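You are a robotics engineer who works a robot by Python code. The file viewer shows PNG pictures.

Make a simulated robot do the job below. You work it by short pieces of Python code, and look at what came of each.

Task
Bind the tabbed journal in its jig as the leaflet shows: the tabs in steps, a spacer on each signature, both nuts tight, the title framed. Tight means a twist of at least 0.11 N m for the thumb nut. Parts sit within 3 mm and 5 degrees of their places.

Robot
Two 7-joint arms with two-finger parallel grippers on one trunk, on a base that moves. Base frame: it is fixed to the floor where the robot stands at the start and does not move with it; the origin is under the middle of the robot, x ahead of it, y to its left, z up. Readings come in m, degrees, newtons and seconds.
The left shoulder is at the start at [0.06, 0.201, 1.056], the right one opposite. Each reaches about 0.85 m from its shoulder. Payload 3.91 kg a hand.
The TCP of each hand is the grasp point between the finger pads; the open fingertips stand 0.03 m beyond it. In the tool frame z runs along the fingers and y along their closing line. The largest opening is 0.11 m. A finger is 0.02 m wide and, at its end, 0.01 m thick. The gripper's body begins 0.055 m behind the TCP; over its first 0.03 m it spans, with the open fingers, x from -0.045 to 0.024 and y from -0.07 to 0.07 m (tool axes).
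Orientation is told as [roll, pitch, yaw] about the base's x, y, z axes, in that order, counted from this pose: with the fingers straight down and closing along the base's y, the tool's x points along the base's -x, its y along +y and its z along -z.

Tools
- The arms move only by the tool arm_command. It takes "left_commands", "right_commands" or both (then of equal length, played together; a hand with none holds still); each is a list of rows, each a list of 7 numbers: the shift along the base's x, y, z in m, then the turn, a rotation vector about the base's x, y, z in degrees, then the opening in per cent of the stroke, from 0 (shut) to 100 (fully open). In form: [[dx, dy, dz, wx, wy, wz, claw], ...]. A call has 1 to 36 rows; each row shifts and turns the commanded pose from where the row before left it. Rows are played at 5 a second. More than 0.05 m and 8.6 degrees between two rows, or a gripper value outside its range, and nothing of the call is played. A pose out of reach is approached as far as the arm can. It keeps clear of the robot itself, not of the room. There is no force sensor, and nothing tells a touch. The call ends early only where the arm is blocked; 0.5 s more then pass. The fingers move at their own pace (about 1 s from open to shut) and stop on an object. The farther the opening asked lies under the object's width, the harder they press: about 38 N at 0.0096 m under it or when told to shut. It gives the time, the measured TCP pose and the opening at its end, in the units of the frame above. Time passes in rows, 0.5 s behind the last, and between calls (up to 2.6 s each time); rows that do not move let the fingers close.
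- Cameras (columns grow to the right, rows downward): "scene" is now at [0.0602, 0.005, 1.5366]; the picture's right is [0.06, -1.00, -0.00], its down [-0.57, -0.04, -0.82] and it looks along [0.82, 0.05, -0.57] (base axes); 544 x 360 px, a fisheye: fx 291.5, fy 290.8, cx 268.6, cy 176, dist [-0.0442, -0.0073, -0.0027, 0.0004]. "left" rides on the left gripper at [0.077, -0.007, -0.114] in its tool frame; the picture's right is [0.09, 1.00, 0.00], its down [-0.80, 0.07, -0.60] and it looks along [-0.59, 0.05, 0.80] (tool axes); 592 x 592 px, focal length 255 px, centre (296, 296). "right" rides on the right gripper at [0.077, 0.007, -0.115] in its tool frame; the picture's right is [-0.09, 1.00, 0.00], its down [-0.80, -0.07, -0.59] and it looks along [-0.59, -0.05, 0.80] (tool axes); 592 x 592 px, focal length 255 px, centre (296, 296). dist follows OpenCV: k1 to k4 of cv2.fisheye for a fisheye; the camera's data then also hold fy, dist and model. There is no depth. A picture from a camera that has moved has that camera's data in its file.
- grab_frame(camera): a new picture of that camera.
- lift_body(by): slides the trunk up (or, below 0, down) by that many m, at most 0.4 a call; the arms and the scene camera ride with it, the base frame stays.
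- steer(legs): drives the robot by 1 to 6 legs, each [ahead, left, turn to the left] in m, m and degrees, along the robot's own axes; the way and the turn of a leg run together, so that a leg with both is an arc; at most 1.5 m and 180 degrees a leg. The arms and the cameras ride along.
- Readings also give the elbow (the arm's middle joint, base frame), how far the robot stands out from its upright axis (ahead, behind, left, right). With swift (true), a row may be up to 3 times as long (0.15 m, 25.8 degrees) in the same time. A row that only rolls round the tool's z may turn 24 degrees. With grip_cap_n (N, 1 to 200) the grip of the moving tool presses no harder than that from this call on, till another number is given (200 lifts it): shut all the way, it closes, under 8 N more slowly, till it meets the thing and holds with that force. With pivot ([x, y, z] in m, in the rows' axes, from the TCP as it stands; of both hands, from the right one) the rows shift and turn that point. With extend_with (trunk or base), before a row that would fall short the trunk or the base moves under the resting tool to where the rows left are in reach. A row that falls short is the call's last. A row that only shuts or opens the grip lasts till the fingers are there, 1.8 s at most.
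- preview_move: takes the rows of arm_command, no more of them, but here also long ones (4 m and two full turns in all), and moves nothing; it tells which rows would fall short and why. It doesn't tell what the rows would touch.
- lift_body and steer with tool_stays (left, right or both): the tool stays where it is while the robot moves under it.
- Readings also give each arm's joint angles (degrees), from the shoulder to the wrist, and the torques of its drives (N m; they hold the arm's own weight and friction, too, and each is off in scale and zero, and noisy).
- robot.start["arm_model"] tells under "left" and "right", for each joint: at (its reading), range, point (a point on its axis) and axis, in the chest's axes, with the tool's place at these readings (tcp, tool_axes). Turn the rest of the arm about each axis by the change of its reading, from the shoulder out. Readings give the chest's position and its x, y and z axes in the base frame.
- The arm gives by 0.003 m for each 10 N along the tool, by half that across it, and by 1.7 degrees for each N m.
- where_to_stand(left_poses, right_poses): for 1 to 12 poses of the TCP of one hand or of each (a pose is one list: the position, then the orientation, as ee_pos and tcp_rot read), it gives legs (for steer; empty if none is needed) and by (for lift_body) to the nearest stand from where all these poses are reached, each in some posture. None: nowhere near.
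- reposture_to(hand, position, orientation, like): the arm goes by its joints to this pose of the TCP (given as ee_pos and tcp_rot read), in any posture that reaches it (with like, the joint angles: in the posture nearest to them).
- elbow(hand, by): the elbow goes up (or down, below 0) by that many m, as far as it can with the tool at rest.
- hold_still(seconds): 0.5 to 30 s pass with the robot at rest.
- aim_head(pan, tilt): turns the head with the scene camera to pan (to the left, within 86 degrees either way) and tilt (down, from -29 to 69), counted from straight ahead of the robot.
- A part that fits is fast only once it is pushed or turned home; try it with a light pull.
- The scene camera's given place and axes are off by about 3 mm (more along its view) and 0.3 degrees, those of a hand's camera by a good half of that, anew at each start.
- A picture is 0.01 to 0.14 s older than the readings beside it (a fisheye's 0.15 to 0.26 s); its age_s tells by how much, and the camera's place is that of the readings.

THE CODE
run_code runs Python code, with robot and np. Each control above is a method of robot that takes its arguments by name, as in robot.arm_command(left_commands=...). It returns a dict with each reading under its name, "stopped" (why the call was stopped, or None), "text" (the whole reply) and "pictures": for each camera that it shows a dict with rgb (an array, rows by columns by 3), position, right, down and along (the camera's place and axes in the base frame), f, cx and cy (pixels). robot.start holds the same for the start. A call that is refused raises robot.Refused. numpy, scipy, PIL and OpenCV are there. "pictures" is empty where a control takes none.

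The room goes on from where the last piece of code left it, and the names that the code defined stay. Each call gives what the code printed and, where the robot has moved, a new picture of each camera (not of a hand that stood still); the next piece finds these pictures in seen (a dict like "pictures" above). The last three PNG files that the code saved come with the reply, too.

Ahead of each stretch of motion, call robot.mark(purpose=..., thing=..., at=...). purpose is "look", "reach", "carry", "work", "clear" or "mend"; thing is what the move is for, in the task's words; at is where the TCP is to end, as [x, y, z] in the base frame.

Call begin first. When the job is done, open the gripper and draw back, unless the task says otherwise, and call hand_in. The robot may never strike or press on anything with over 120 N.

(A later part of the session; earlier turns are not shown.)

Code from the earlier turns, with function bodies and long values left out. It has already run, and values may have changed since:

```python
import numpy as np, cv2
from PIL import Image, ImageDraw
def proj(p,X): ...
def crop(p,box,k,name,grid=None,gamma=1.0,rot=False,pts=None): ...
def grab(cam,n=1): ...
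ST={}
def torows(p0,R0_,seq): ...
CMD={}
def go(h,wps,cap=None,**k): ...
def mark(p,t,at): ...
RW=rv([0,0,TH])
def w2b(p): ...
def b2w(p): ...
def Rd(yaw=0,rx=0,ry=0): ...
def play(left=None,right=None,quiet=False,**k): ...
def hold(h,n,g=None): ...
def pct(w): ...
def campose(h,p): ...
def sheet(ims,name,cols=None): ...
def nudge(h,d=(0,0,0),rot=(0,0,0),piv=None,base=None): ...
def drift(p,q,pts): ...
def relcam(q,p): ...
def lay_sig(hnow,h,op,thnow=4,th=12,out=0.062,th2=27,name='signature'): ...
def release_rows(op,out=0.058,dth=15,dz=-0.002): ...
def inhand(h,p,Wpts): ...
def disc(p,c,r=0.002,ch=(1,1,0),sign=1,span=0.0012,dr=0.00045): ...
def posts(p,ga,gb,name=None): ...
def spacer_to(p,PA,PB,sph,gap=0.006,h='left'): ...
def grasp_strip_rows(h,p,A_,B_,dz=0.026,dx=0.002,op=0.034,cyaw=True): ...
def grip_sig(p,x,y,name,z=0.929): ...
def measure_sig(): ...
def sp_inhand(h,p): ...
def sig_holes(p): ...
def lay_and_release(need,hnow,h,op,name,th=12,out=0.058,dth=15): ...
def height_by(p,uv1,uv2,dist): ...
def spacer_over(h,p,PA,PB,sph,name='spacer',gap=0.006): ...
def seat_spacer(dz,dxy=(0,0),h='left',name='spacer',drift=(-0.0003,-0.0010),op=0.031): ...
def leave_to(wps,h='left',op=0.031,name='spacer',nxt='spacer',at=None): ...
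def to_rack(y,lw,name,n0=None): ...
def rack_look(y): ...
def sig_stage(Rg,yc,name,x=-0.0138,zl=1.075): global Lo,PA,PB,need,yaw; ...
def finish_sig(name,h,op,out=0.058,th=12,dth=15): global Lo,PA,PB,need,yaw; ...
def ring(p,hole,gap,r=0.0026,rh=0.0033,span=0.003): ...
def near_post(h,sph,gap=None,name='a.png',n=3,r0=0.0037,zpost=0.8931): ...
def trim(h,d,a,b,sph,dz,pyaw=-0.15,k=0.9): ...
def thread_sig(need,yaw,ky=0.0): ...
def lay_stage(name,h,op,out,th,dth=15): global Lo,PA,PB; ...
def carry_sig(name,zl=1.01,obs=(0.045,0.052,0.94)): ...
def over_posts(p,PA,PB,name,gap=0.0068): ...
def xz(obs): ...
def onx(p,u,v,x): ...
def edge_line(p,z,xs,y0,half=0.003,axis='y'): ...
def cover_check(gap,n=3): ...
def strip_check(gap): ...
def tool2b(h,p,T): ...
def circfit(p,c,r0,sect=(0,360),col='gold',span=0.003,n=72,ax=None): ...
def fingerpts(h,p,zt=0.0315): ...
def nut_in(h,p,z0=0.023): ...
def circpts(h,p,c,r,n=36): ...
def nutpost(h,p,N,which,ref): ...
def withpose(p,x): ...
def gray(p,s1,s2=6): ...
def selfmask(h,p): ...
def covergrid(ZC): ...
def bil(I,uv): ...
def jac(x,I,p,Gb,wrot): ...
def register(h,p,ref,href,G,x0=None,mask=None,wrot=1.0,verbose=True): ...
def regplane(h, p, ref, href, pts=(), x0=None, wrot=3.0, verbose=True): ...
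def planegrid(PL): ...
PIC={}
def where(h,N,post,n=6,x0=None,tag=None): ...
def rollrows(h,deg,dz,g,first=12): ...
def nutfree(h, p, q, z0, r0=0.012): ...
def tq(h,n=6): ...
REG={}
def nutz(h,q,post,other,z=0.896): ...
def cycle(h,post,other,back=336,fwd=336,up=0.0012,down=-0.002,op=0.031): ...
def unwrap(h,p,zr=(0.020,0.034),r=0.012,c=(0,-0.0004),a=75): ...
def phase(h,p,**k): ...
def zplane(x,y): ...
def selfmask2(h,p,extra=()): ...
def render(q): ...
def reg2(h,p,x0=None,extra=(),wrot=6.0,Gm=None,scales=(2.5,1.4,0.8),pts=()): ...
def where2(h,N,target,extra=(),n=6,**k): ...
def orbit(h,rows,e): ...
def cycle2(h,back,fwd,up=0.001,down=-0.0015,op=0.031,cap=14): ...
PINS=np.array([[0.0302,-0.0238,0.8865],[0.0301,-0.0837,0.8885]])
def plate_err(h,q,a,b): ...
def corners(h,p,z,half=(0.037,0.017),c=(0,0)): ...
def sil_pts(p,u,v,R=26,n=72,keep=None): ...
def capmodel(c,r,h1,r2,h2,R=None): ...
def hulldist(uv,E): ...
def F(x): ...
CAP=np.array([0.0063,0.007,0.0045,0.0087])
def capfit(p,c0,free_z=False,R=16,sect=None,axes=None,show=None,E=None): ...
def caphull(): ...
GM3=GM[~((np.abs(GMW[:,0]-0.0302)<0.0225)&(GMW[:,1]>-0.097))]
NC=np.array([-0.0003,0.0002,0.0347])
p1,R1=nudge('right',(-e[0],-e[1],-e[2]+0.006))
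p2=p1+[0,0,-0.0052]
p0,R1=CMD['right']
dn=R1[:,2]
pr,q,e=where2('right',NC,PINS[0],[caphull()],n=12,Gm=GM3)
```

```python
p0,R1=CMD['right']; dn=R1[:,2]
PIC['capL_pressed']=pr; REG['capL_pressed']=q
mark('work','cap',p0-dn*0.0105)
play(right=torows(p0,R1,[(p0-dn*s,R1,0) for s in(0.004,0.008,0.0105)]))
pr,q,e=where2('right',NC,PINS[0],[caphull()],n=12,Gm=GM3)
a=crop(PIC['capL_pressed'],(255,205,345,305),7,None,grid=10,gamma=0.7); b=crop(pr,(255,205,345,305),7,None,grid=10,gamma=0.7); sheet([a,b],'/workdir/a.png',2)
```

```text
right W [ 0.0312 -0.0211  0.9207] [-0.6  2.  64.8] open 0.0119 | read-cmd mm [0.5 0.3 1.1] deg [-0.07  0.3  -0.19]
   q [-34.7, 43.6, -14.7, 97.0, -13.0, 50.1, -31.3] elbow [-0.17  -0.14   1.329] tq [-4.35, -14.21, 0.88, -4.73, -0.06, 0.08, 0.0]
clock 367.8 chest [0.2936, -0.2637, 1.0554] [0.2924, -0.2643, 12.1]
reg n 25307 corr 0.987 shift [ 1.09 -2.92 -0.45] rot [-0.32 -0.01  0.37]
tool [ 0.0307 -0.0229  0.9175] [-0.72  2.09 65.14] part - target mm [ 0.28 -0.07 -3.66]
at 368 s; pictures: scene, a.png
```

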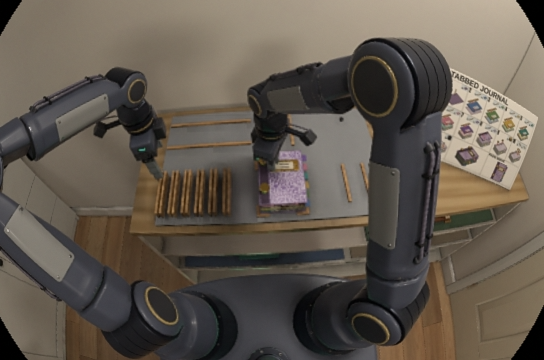

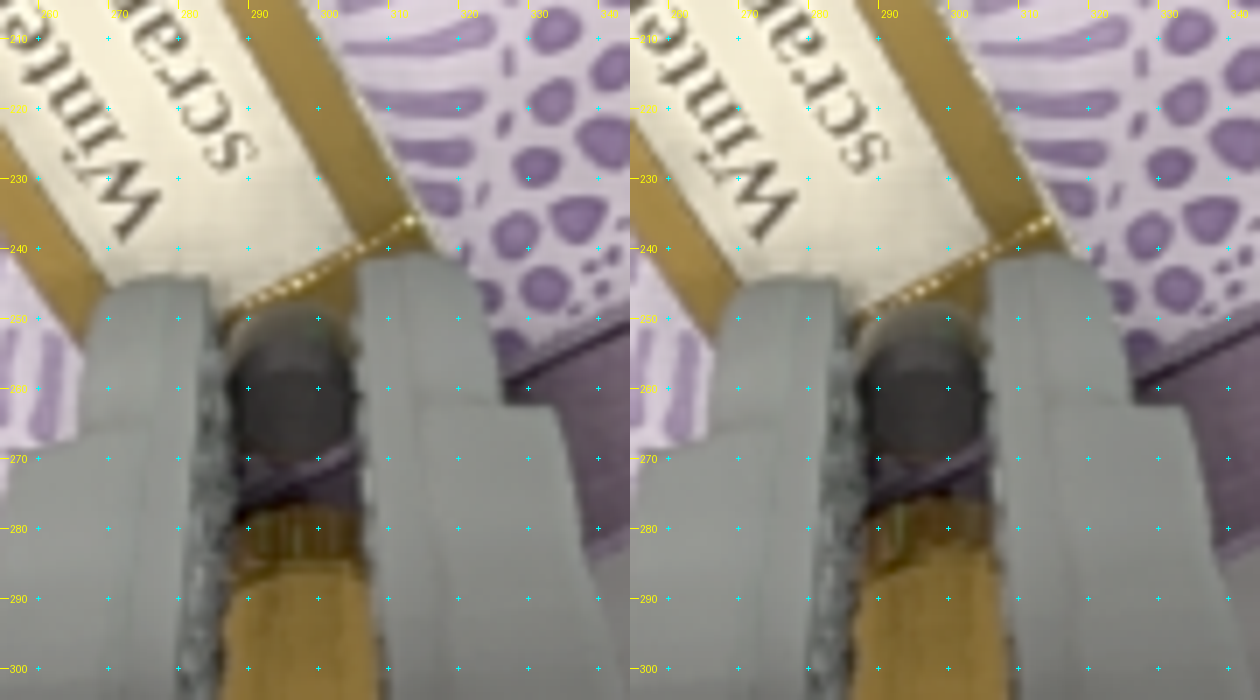

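```python
p0,R1=CMD['right']; dn=R1[:,2]
PIC['capL_pull1']=pr; REG['capL_pull1']=q
mark('work','cap',p0-dn*0.002)
play(right=torows(p0,R1,[(p0-dn*s,R1,0) for s in(0.002,)]))
pr,q,e=where2('right',NC,PINS[0],[caphull()],n=12,Gm=GM3)
a=crop(PIC['capL_pull1'],(255,205,345,305),7,None,grid=10,gamma=0.7); b=crop(pr,(255,205,345,305),7,None,grid=10,gamma=0.7); sheet([a,b],'/workdir/a.png',2)
```

```text
right W [ 0.0298 -0.02    0.9213] [-0.7  2.  64.7] open 0.0119 | read-cmd mm [-0.9  1.4 -0.3] deg [-0.11  0.21 -0.29]
   q [-35.0, 43.5, -14.8, 97.0, -13.1, 50.3, -31.1] elbow [-0.173 -0.142  1.332] tq [-4.17, -15.04, 1.42, -5.82, 0.11, 0.22, -0.02]
clock 368.5 chest [0.2938, -0.2637, 1.0555] [0.2923, -0.2643, 12.1]
reg n 25301 corr 0.987 shift [ 0.83 -2.83 -2.28] rot [0.55 0.24 0.13]
tool [ 0.0307 -0.0234  0.9175] [-0.31  1.45 64.9 ] part - target mm [ 0.29 -0.07 -3.69]
at 369 s; pictures: scene, a.png
```

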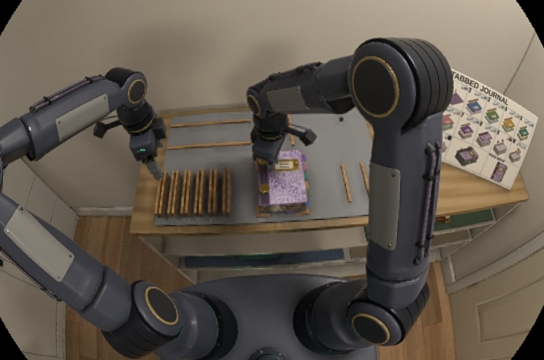

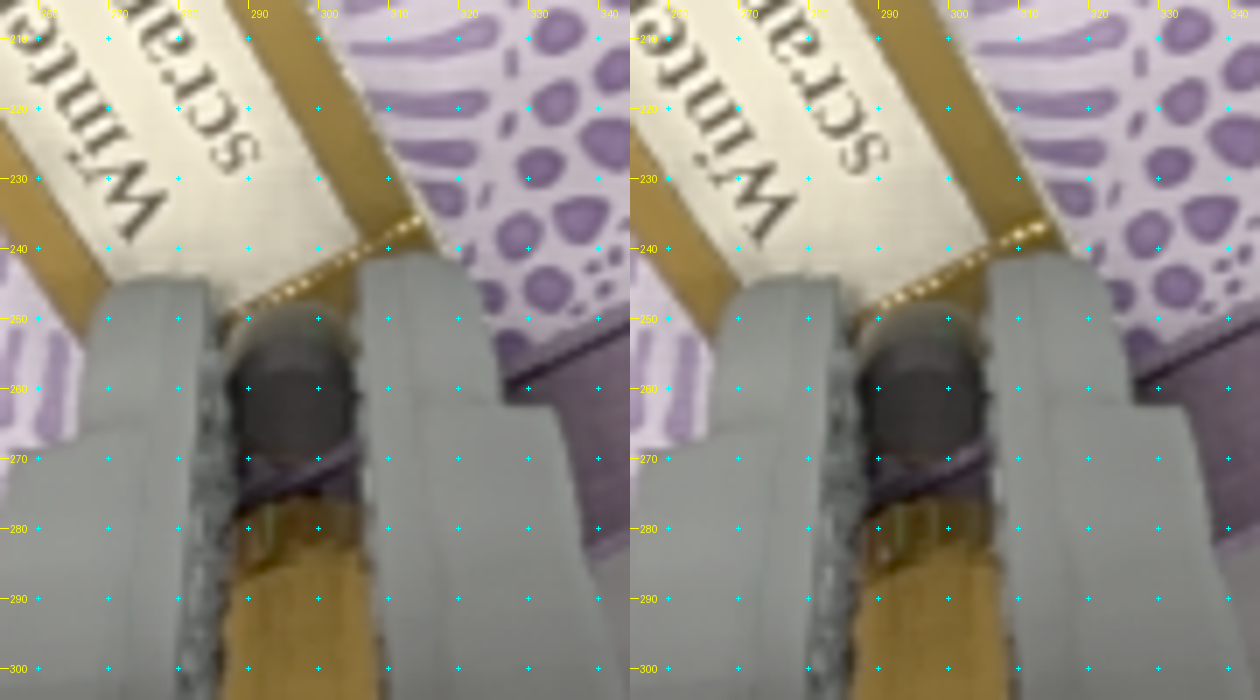

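```python
p0,R1=CMD['right']; dn=R1[:,2]
mark('clear','cap',p0+[0,0,0.03])
play(right=torows(p0,R1,[(p0+dn*0.0022,R1,0),(p0+dn*0.0042,R1,0)])+hold('right',1,pct(0.022)))
pr=grab('right',10); pr['open']=ST['right_opening']; q=reg2('right',pr,extra=[caphull()],Gm=GM3); PIC['capL_rel']=pr; REG['capL_rel']=q
crop(pr,(255,205,345,305),8,'/workdir/b.png',grid=10,gamma=0.7)
if ST['right_opening']>0.019:
    p0,Rr0=CMD['right']; hov=w2b([0.2345,-0.2585,0.893])
    wrr=[(p0-dn*0.035,Rr0,pct(0.024),0.015),(w2b([0.06,-0.06,0.965]),Rd(68),pct(0.028)),(w2b([0.19,-0.215,0.935]),Rd(85),pct(0.028)),(w2b([0.23,-0.254,0.91]),Rd(90),pct(0.028),0.025),(hov,Rd(90),pct(0.028),0.012)]
    mark('reach','cap',hov); go('right',wrr)
    pr=grab('right',10); PIC['capR_hover']=pr
    P_,R_=campose('right',pr); zm=P_[2]-(ST['right_ee_pos'][2]-0.859)-0.0327; print('mat z in this picture',zm)
    c=capfit(pr,w2b([0.2365,-0.2585,zm]),show='/workdir/a.png'); print(np.round((c-P_)@R_*1000,2))
```

```text
right W [ 0.03   -0.0191  0.9192] [-0.7  2.  64.7] open 0.0218 | read-cmd mm [-0.7  2.4  1.8] deg [-0.11  0.21 -0.29]
   q [-34.8, 43.9, -14.7, 96.9, -13.1, 49.9, -31.0] elbow [-0.169 -0.139  1.331] tq [-3.6, -13.55, 1.16, -4.79, 0.04, 0.06, -0.04]
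clock 369.6 chest [0.2936, -0.2637, 1.0555] [0.2923, -0.2643, 12.1]
reg n 24937 corr 0.987 shift [ 1.04 -2.2   0.19] rot [-0.    0.04  0.27]
right W [ 0.2343 -0.2598  0.8939] [-0.  -0.2 89.5] open 0.0276 | read-cmd mm [-0.2 -1.3  0.9] deg [ 0.2 -0.  -0.5]
   q [3.4, 61.5, -8.0, 45.7, -13.4, 70.8, -91.4] elbow [-0.063 -0.251  1.202] tq [-6.03, -19.87, 1.21, -6.09, 0.01, -0.04, -0.01]
clock 373.7 chest [0.2938, -0.2648, 1.0563] [0.2923, -0.2643, 12.1]
mat z in this picture 0.8228850718943755
cap base [ 0.2355 -0.2566  0.8229] res 0.19 72
[-1.55 -1.61 67.61]
at 374 s; pictures: scene, right, b.png, a.png
```

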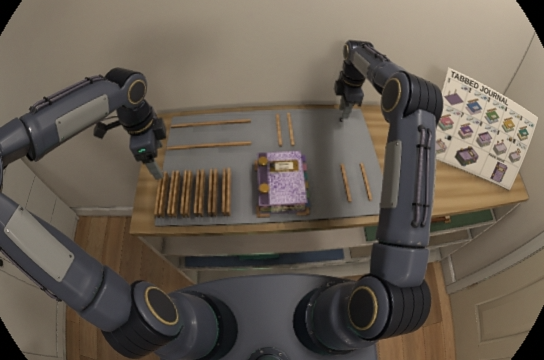

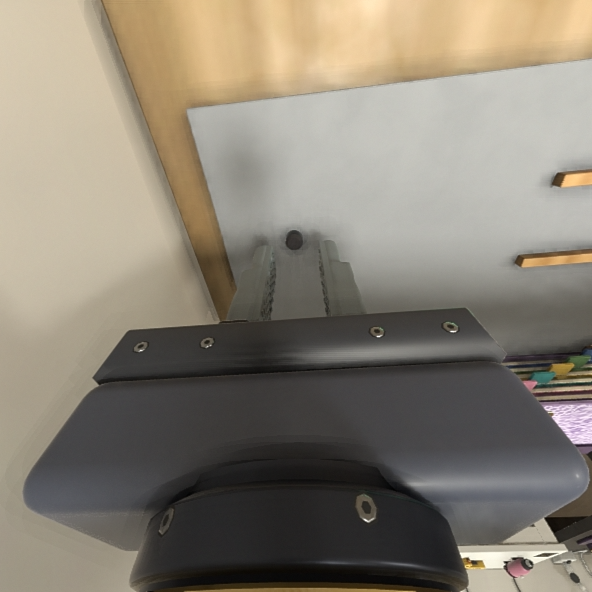

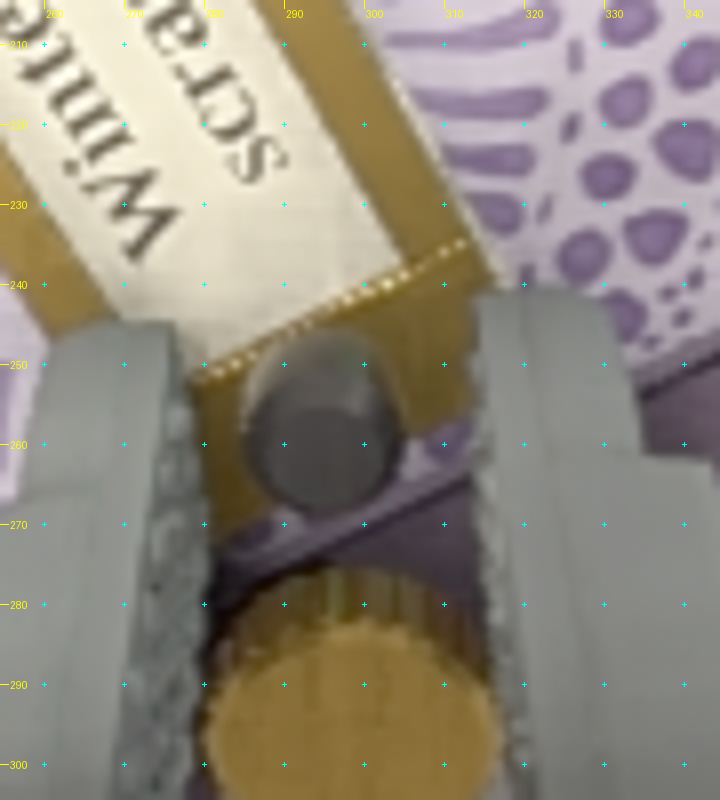

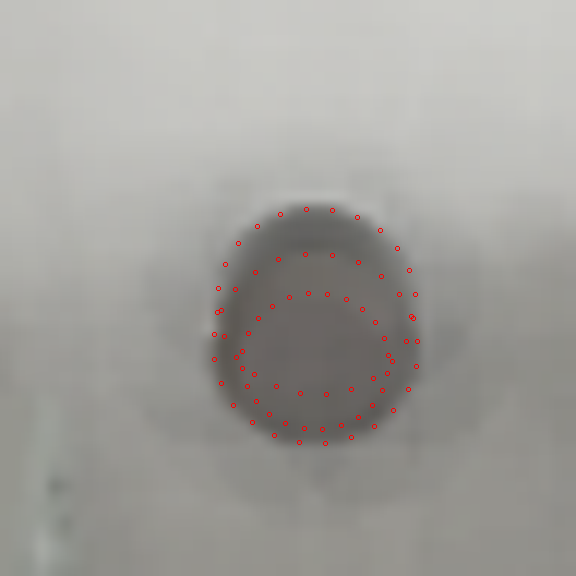

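```python
pR,RR=nudge('right',(0.0019,0.0012,-0.0325))
mark('reach','cap',pR)
go('right',[(pR+[0,0,0.008],RR,pct(0.025),0.012),(pR,RR,pct(0.024),0.005)])
pr=grab('right',10); PIC['capR_down']=pr
P_,R_=campose('right',pr); zm=P_[2]-(ST['right_ee_pos'][2]-0.859)-0.0327; print('mat z in this picture',zm)
c=capfit(pr,w2b([*b2w(P_)[:2],zm]),R=15,show='/workdir/a.png'); ci=(c-P_)@R_; print(np.round(ci*1000,2))
```

```text
right W [ 0.2359 -0.2573  0.8609] [ 0.2 -0.2 89.5] open 0.0239 | read-cmd mm [-0.5 -0.   0.4] deg [ 0.2  0.2 -0.5]
   q [4.2, 64.9, -7.9, 45.0, -13.5, 68.2, -91.2] elbow [-0.055 -0.251  1.183] tq [-5.97, -20.92, 1.11, -6.22, 0.01, 0.0, -0.02]
clock 375.2 chest [0.2938, -0.2648, 1.0563] [0.2923, -0.2643, 12.1]
mat z in this picture 0.8246332875927744
cap base [ 0.2367 -0.2573  0.8246] res 0.30 64
[ 1.51  0.68 34.59]
at 375 s; pictures: scene, right, a.png
```

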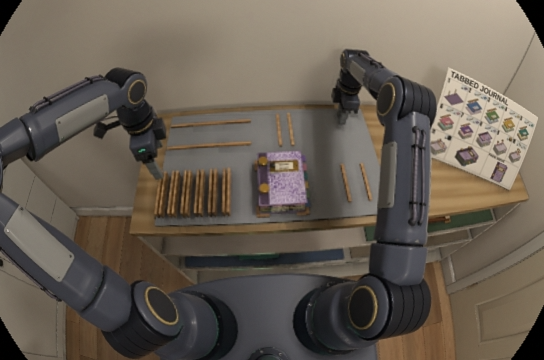

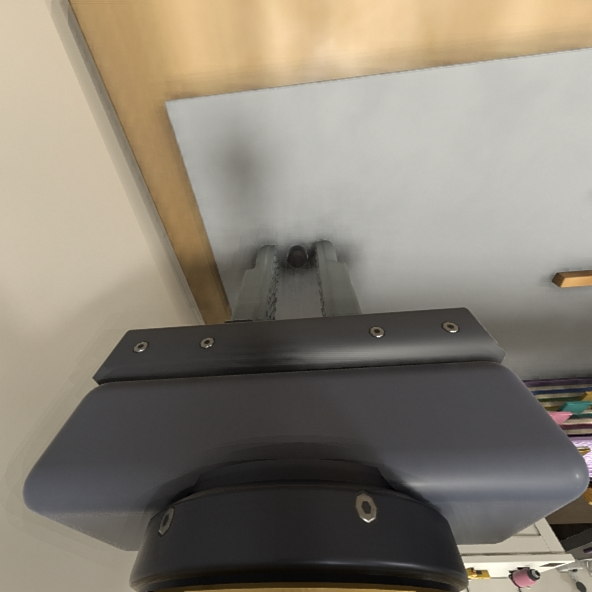

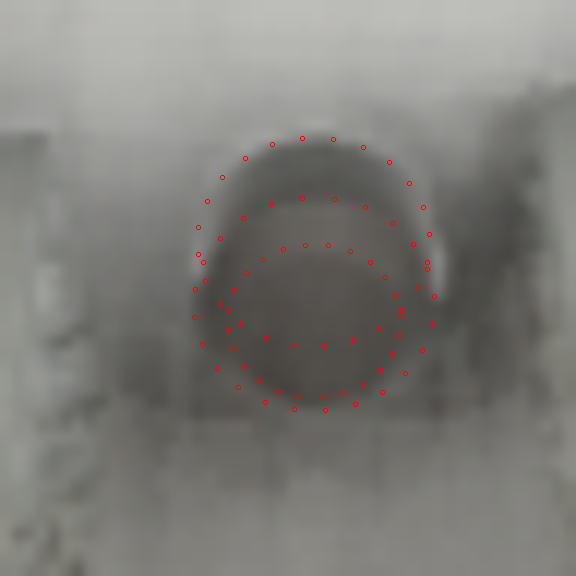

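```python
r=play(right=hold('right',1,0),grip_cap_n=30)
if 0.009<r['right_opening']<0.014:
    p0,Rr0=CMD['right']; tgt=w2b([0.0308,-0.0805,0.9445])
    mark('carry','cap',tgt)
    go('right',[(p0+RW@[-0.003,0.002,0.035],Rr0,0,0.015),(w2b([0.2,-0.225,0.94]),Rd(90,-0.3),0,0.03),(w2b([0.045,-0.093,0.965]),Rd(90,-2),0,0.035),(tgt+[0,0,0.008],Rd(90,-2),0,0.015),(tgt,Rd(90,-2),0,0.007)])
    NC=np.array([0.0012,0.0002,0.0346])
    pr,q,e=where2('right',NC,PINS[1],[caphull()],n=12,Gm=GM3)
    P_,R_=campose('right',pr); AXC=R_@np.diag([1,-1,-1.])
    crop(pr,(265,215,325,285),14,'/workdir/a.png',grid=10,gamma=0.7,pts=list(proj(pr,capmodel(tool2b('right',pr,NC),*CAP,R=AXC))[::2])+[proj(q,w2b(PINS[1]))])
```

```text
right W [ 0.2361 -0.2571  0.8613] [-0.  -0.1 89.5] open 0.0121 | read-cmd mm [-0.3  0.2  0.8] deg [ 0.1 -0.  -0.5]
   q [4.2, 64.7, -7.9, 45.3, -13.5, 68.0, -91.1] elbow [-0.054 -0.253  1.185] tq [-6.0, -20.55, 1.26, -6.24, 0.04, 0.09, -0.05]
clock 376.4 chest [0.2939, -0.2648, 1.0563] [0.2923, -0.2643, 12.1]
right W [ 0.0319 -0.0777  0.9461] [ 0.1  2.2 89.4] open 0.0121 | read-cmd mm [1.1 2.8 1.6] deg [-0.2  0.1 -0.6]
   q [-26.1, 35.8, -10.3, 100.0, -19.0, 53.0, -58.4] elbow [-0.183 -0.191  1.344] tq [-3.62, -12.23, 1.63, -5.11, 0.05, 0.12, -0.06]
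clock 380.3 chest [0.2928, -0.2639, 1.0566] [0.2923, -0.2643, 12.1]
reg n 19210 corr 0.982 shift [ 0.12 -1.65  0.06] rot [0.   0.12 0.2 ]
tool [ 0.0329 -0.0805  0.9443] [7.000e-02 2.140e+00 8.977e+01] part - target mm [ 2.52  0.74 21.29]
at 380 s; pictures: scene, right, a.png
```

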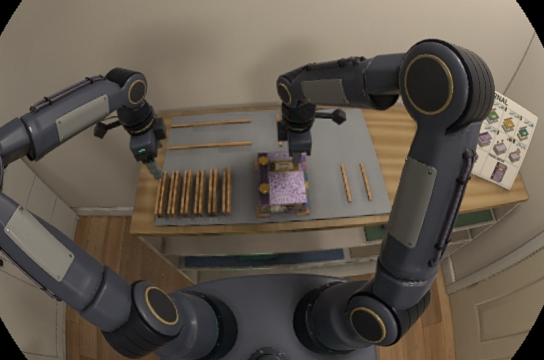

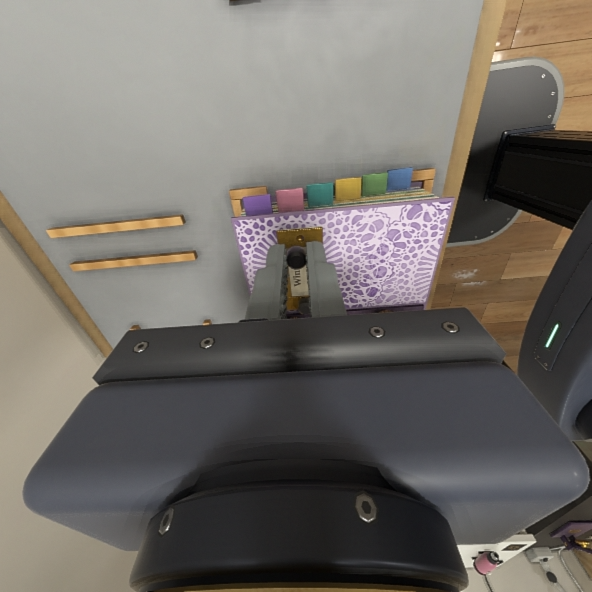

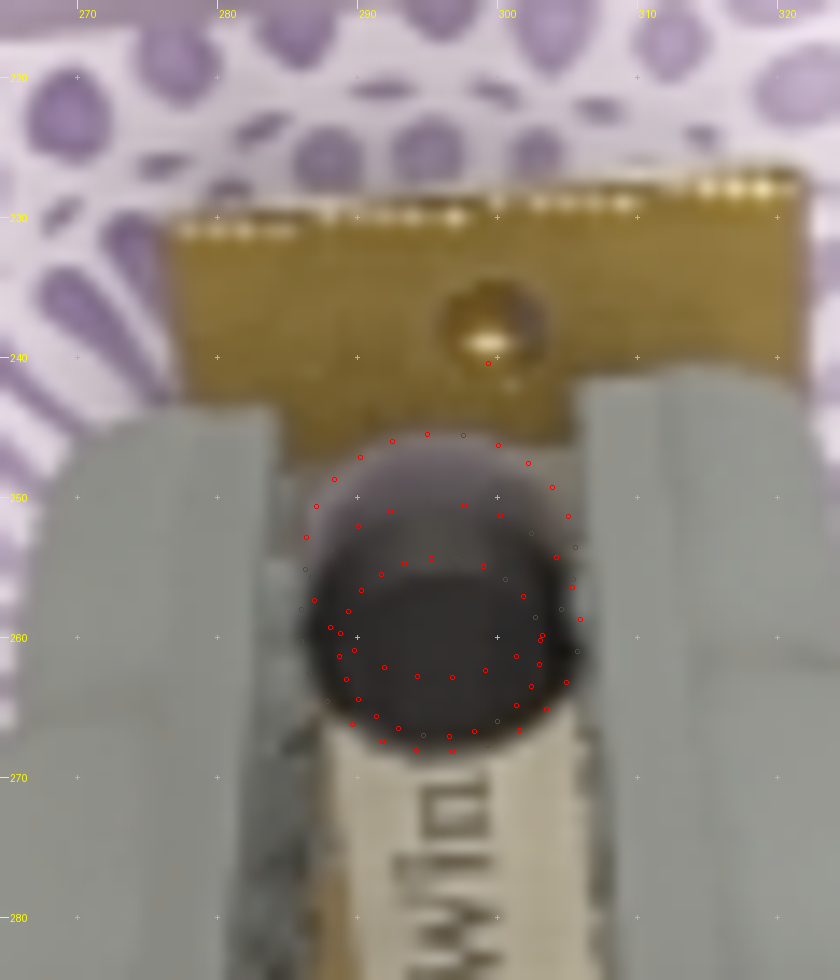

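```python
NC=np.array([0.0010,0.0002,0.0346]); e=b2w(tool2b('right',q,NC))-PINS[1]; print(np.round(e*1000,2))
p1,R1=nudge('right',(-e[0]+0.0005,-e[1]+0.0005,-e[2]+0.006)); p2=p1+[0,0,-0.0050]
mark('carry','cap',p2)
go('right',[(p1,R1,0,0.008),(p2,R1,0,0.004)])
pr,q,e=where2('right',NC,PINS[1],[caphull()],n=12,Gm=GM3)
```

```text
[ 2.52  0.94 21.28]
right W [ 0.0281 -0.0802  0.9254] [ 0.1  2.2 89.4] open 0.0121 | read-cmd mm [-0.7  0.7  1.2] deg [-0.2  0.1 -0.6]
   q [-25.4, 37.6, -10.6, 101.8, -19.7, 49.4, -57.8] elbow [-0.175 -0.189  1.342] tq [-3.76, -13.29, 1.1, -4.48, -0.11, 0.0, 0.01]
clock 381.5 chest [0.2928, -0.2639, 1.0566] [0.2923, -0.2643, 12.1]
reg n 15086 corr 0.992 shift [ 1.51 -2.73  0.59] rot [-0.03  0.05  0.3 ]
tool [ 0.0292 -0.0818  0.9236] [ 0.09  2.19 89.77] part - target mm [-1.16 -0.45  0.58]
at 382 s; pictures: scene, right
```

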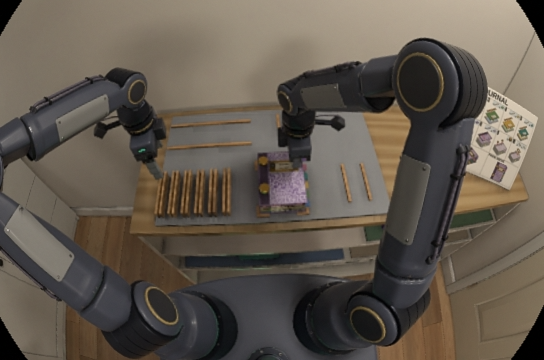

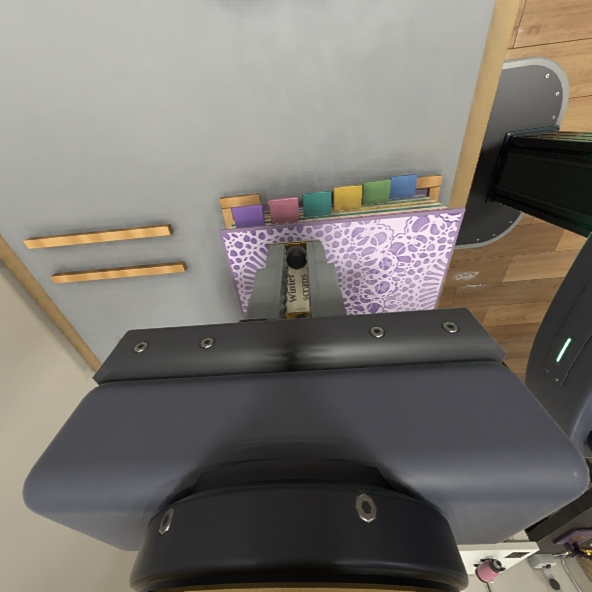

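```python
p1,R1=nudge('right',(0.0012,0.0004,0)); dn=R1[:,2]
mark('work','cap',p1+dn*0.005)
play(right=torows(*CMD['right'],[(p1,R1,0),(p1+dn*0.001,R1,0)]),quiet=True)
pr,q,e=where2('right',NC,PINS[1],[caphull()],n=12,Gm=GM3)
if np.hypot(*e[:2])<0.0009:
    p0=CMD['right'][0]; T=e[2]+0.0045+0.0035
    play(right=torows(p0,R1,[(p0+dn*T*s,R1,0) for s in(0.3,0.65,1)]))
    pr,q,e=where2('right',NC,PINS[1],[caphull()],n=12,Gm=GM3)
crop(pr,(255,205,345,305),9,'/workdir/a.png',grid=10,gamma=0.7,pts=list(proj(pr,capmodel(tool2b('right',pr,NC),*CAP,R=campose('right',pr)[1]@np.diag([1,-1,-1.])))[::3]))
```

```text
reg n 15384 corr 0.994 shift [ 0.43 -1.59  0.1 ] rot [-0.02 -0.    0.3 ]
tool [ 0.0311 -0.0819  0.9229] [7.00e-02 2.19e+00 8.98e+01] part - target mm [ 0.8  -0.52 -0.09]
at 382 s; pictures: scene, a.png
```

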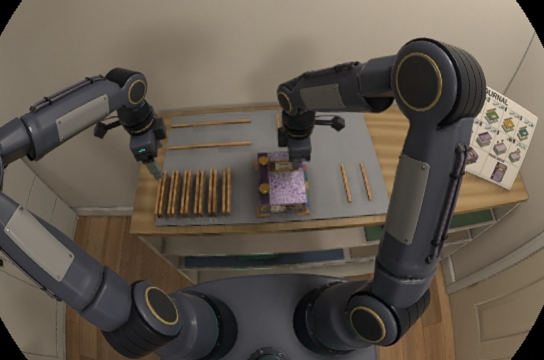

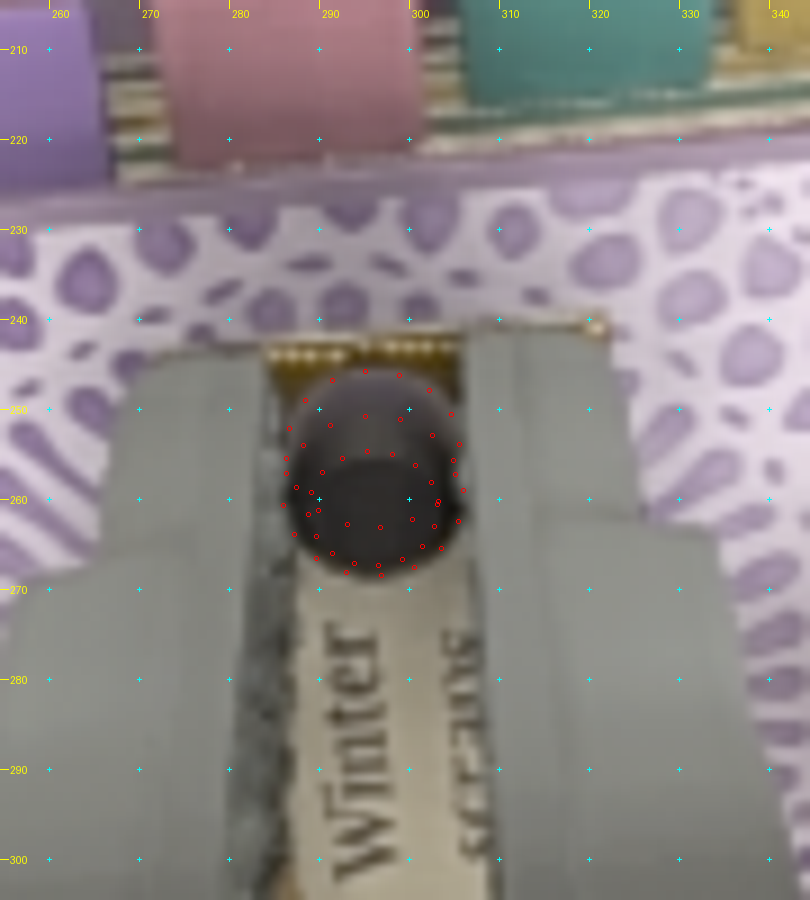

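```python
p1,R1=nudge('right',(-0.0004,0.0005,0)); dn=R1[:,2]
mark('work','cap',p1+dn*0.0045)
play(right=torows(*CMD['right'],[(p1+dn*s,R1,0) for s in(0.001,0.003,0.0055,0.008)]))
pr,q,e=where2('right',NC,PINS[1],[caphull()],n=12,Gm=GM3)
crop(pr,(255,205,345,305),9,'/workdir/a.png',grid=10,gamma=0.7,pts=list(proj(pr,capmodel(tool2b('right',pr,NC),*CAP,R=campose('right',pr)[1]@np.diag([1,-1,-1.])))[::3]))
```

```text
right W [ 0.0319 -0.0815  0.9174] [ 0.   2.1 89.5] open 0.0121 | read-cmd mm [ 2.4 -1.1  2.2] deg [-0.1  0.  -0.5]
   q [-24.9, 38.8, -10.6, 101.6, -19.8, 48.2, -57.9] elbow [-0.169 -0.186  1.337] tq [-3.2, -11.79, 1.39, -3.2, 0.14, 0.12, -0.03]
clock 383.4 chest [0.2927, -0.2639, 1.0567] [0.2923, -0.2643, 12.1]
reg n 14388 corr 0.993 shift [ 0.17 -1.24 -0.23] rot [-1.57 -0.99 -0.01]
tool [ 0.0303 -0.0796  0.9169] [-0.82  3.75 89.44] part - target mm [ 0.43  0.79 -6.02]
at 383 s; pictures: scene, right, a.png
```

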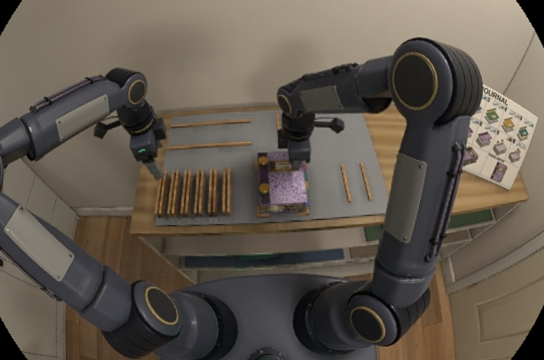

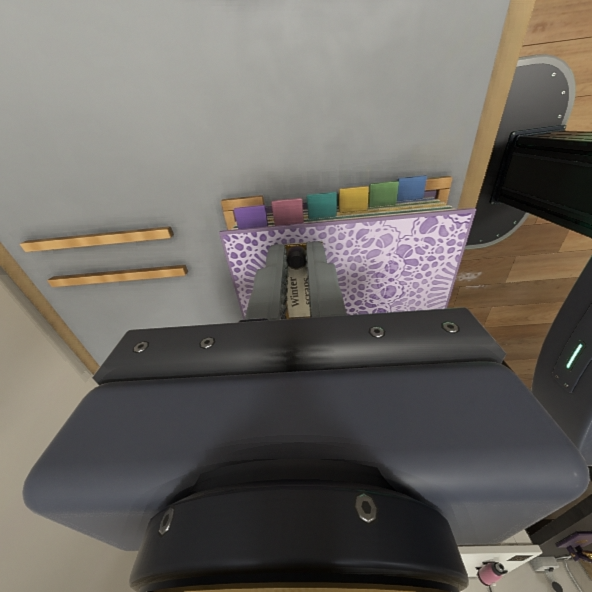

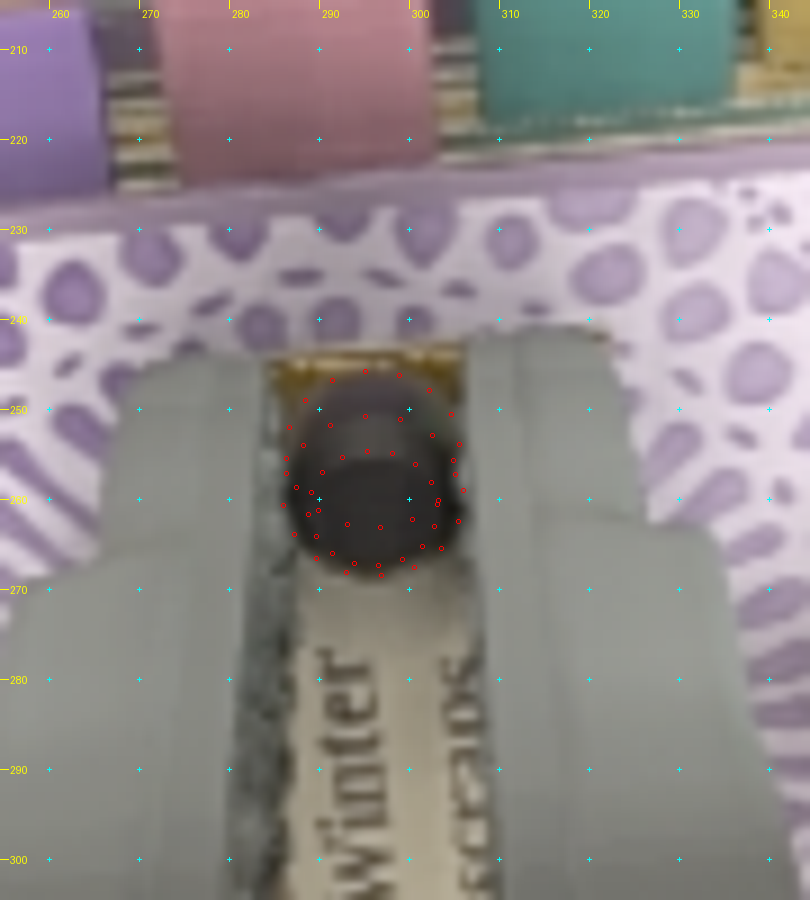

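```python
p0,R1=CMD['right']; dn=R1[:,2]
PIC['capR_push1']=pr; REG['capR_push1']=q
mark('work','cap',p0+dn*0.001)
play(right=torows(p0,R1,[(p0+dn*s,R1,0) for s in(0.002,0.004)]))
pr,q,e=where2('right',NC,PINS[1],[caphull()],n=12,Gm=GM3,x0=[0.2,-1.2,0,-6,-3.5,0],wrot=2)
a=crop(PIC['capR_push1'],(205,165,485,325),4,None,gamma=0.7); b=crop(pr,(205,165,485,325),4,None,gamma=0.7); sheet([a,b],'/workdir/a.png',1)
```

```text
right W [ 0.0319 -0.0816  0.9174] [-0.3  2.1 89.4] open 0.0121 | read-cmd mm [ 2.3 -1.1  6.2] deg [-0.1  -0.3  -0.59]
   q [-24.9, 38.7, -10.6, 101.7, -19.9, 47.9, -57.8] elbow [-0.169 -0.186  1.337] tq [-3.22, -7.97, 1.02, -0.66, 0.36, 0.37, 0.04]
clock 384.0 chest [0.2924, -0.2639, 1.0568] [0.2924, -0.2643, 12.1]
reg n 14337 corr 0.993 shift [-0.73  0.23 -0.35] rot [-1.67 -0.99 -0.02]
tool [ 0.0301 -0.0797  0.9171] [-1.07  3.83 89.43] part - target mm [ 0.43  0.73 -5.86]
at 384 s; pictures: scene, a.png
```

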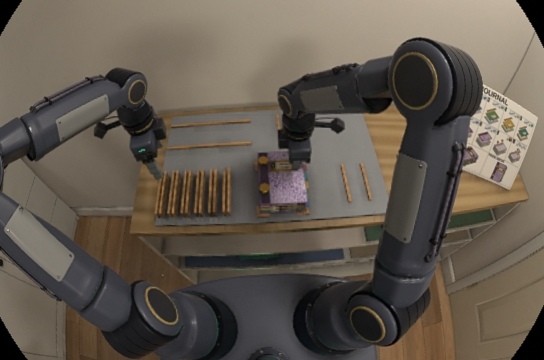

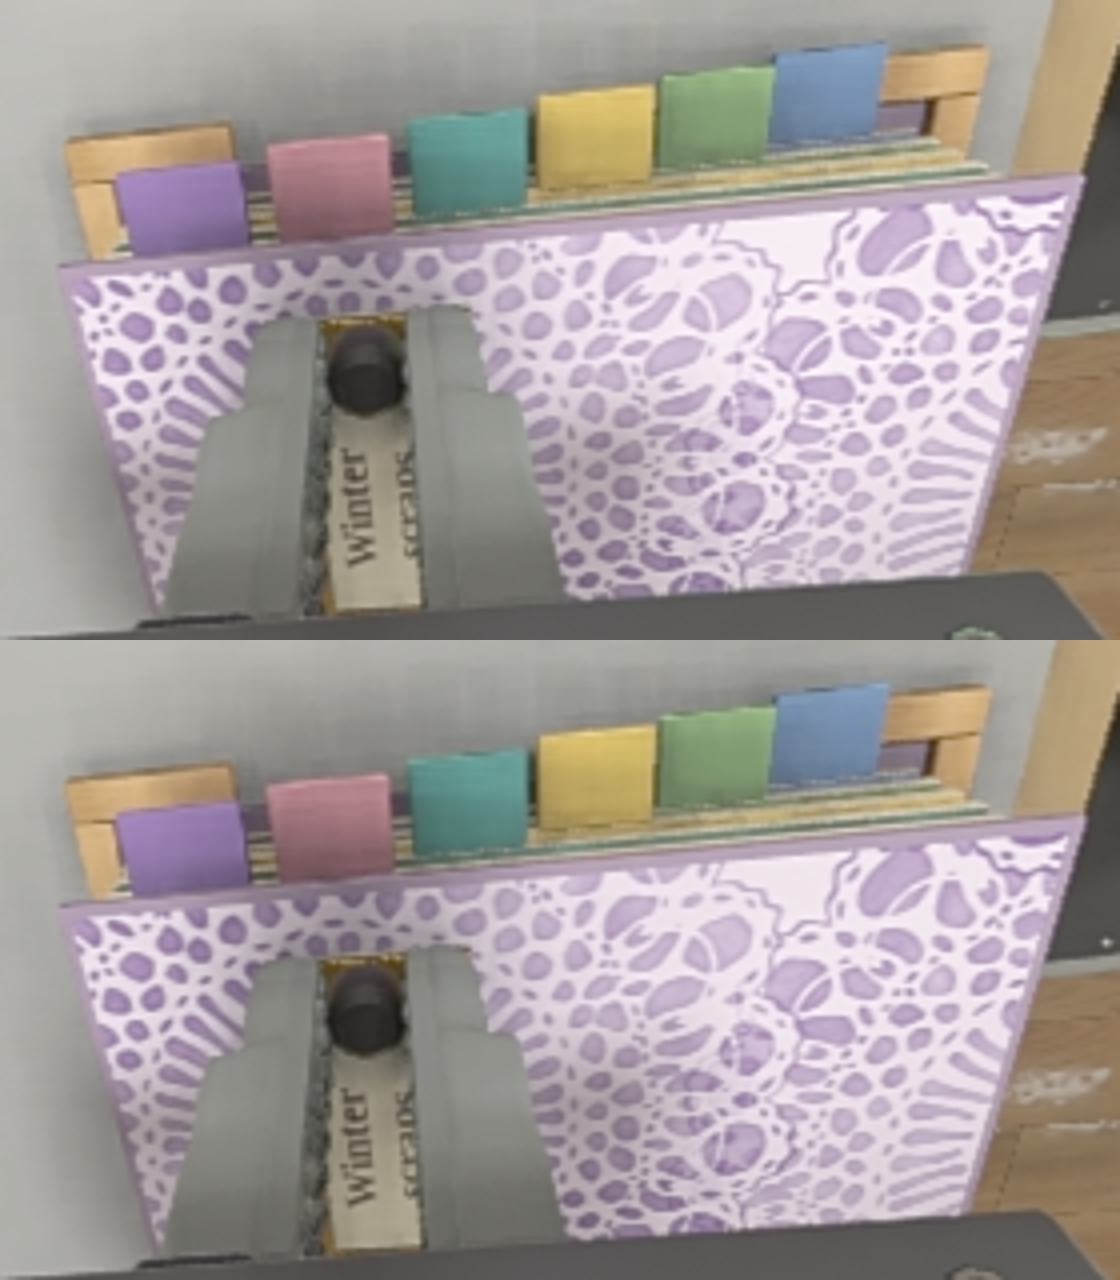

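```python
def vortho(p,x,yr,zr,res,gamma=0.7,grid=0.005):
    ys=np.arange(yr[1],yr[0],-res); zs=np.arange(zr[1],zr[0],-res); Z,Y=np.meshgrid(zs,ys,indexing='ij')
    P=np.stack([np.full_like(Y,x),Y,Z],-1)@RW.T+w2b([0,0,0]); uv=proj(p,P).astype(np.float32)
    img=cv2.remap(p['rgb'],uv[...,0],uv[...,1],cv2.INTER_CUBIC); img=(255*(img/255.)**gamma).astype(np.uint8)
    im=Image.fromarray(img); d=ImageDraw.Draw(im)
    for z in np.arange(np.ceil(zr[0]/grid)*grid,zr[1],grid):
        V=(zr[1]-z)/res; d.text((2,V-5),'%.3f'%z,fill=(255,255,0))
        for y in np.arange(np.ceil(yr[0]/0.01)*0.01,yr[1],0.01): U=(yr[1]-y)/res; d.line([U-3,V,U+3,V],fill=(0,255,255))
    for y in np.arange(np.ceil(yr[0]/0.01)*0.01,yr[1],0.01): d.text(((yr[1]-y)/res-14,2),'%.2f'%y,fill=(255,255,0))
    return im
a=vortho(PIC['card_down'],0.072,(-0.11,0.03),(0.82,0.905),0.00011); b=vortho(PIC['frame_hover'],0.072,(-0.11,0.03),(0.817,0.902),0.00011)
sheet([a,b],'/workdir/a.png',1)
a=crop(PIC['card_hover'],(0,20,200,200),6,None,gamma=0.6); a.save('/workdir/b.png')
crop(PIC['frame_hover'],(450,130,592,370),6,'/workdir/c.png',gamma=0.6)
```

```text
at 384 s; pictures: a.png, b.png, c.png
```

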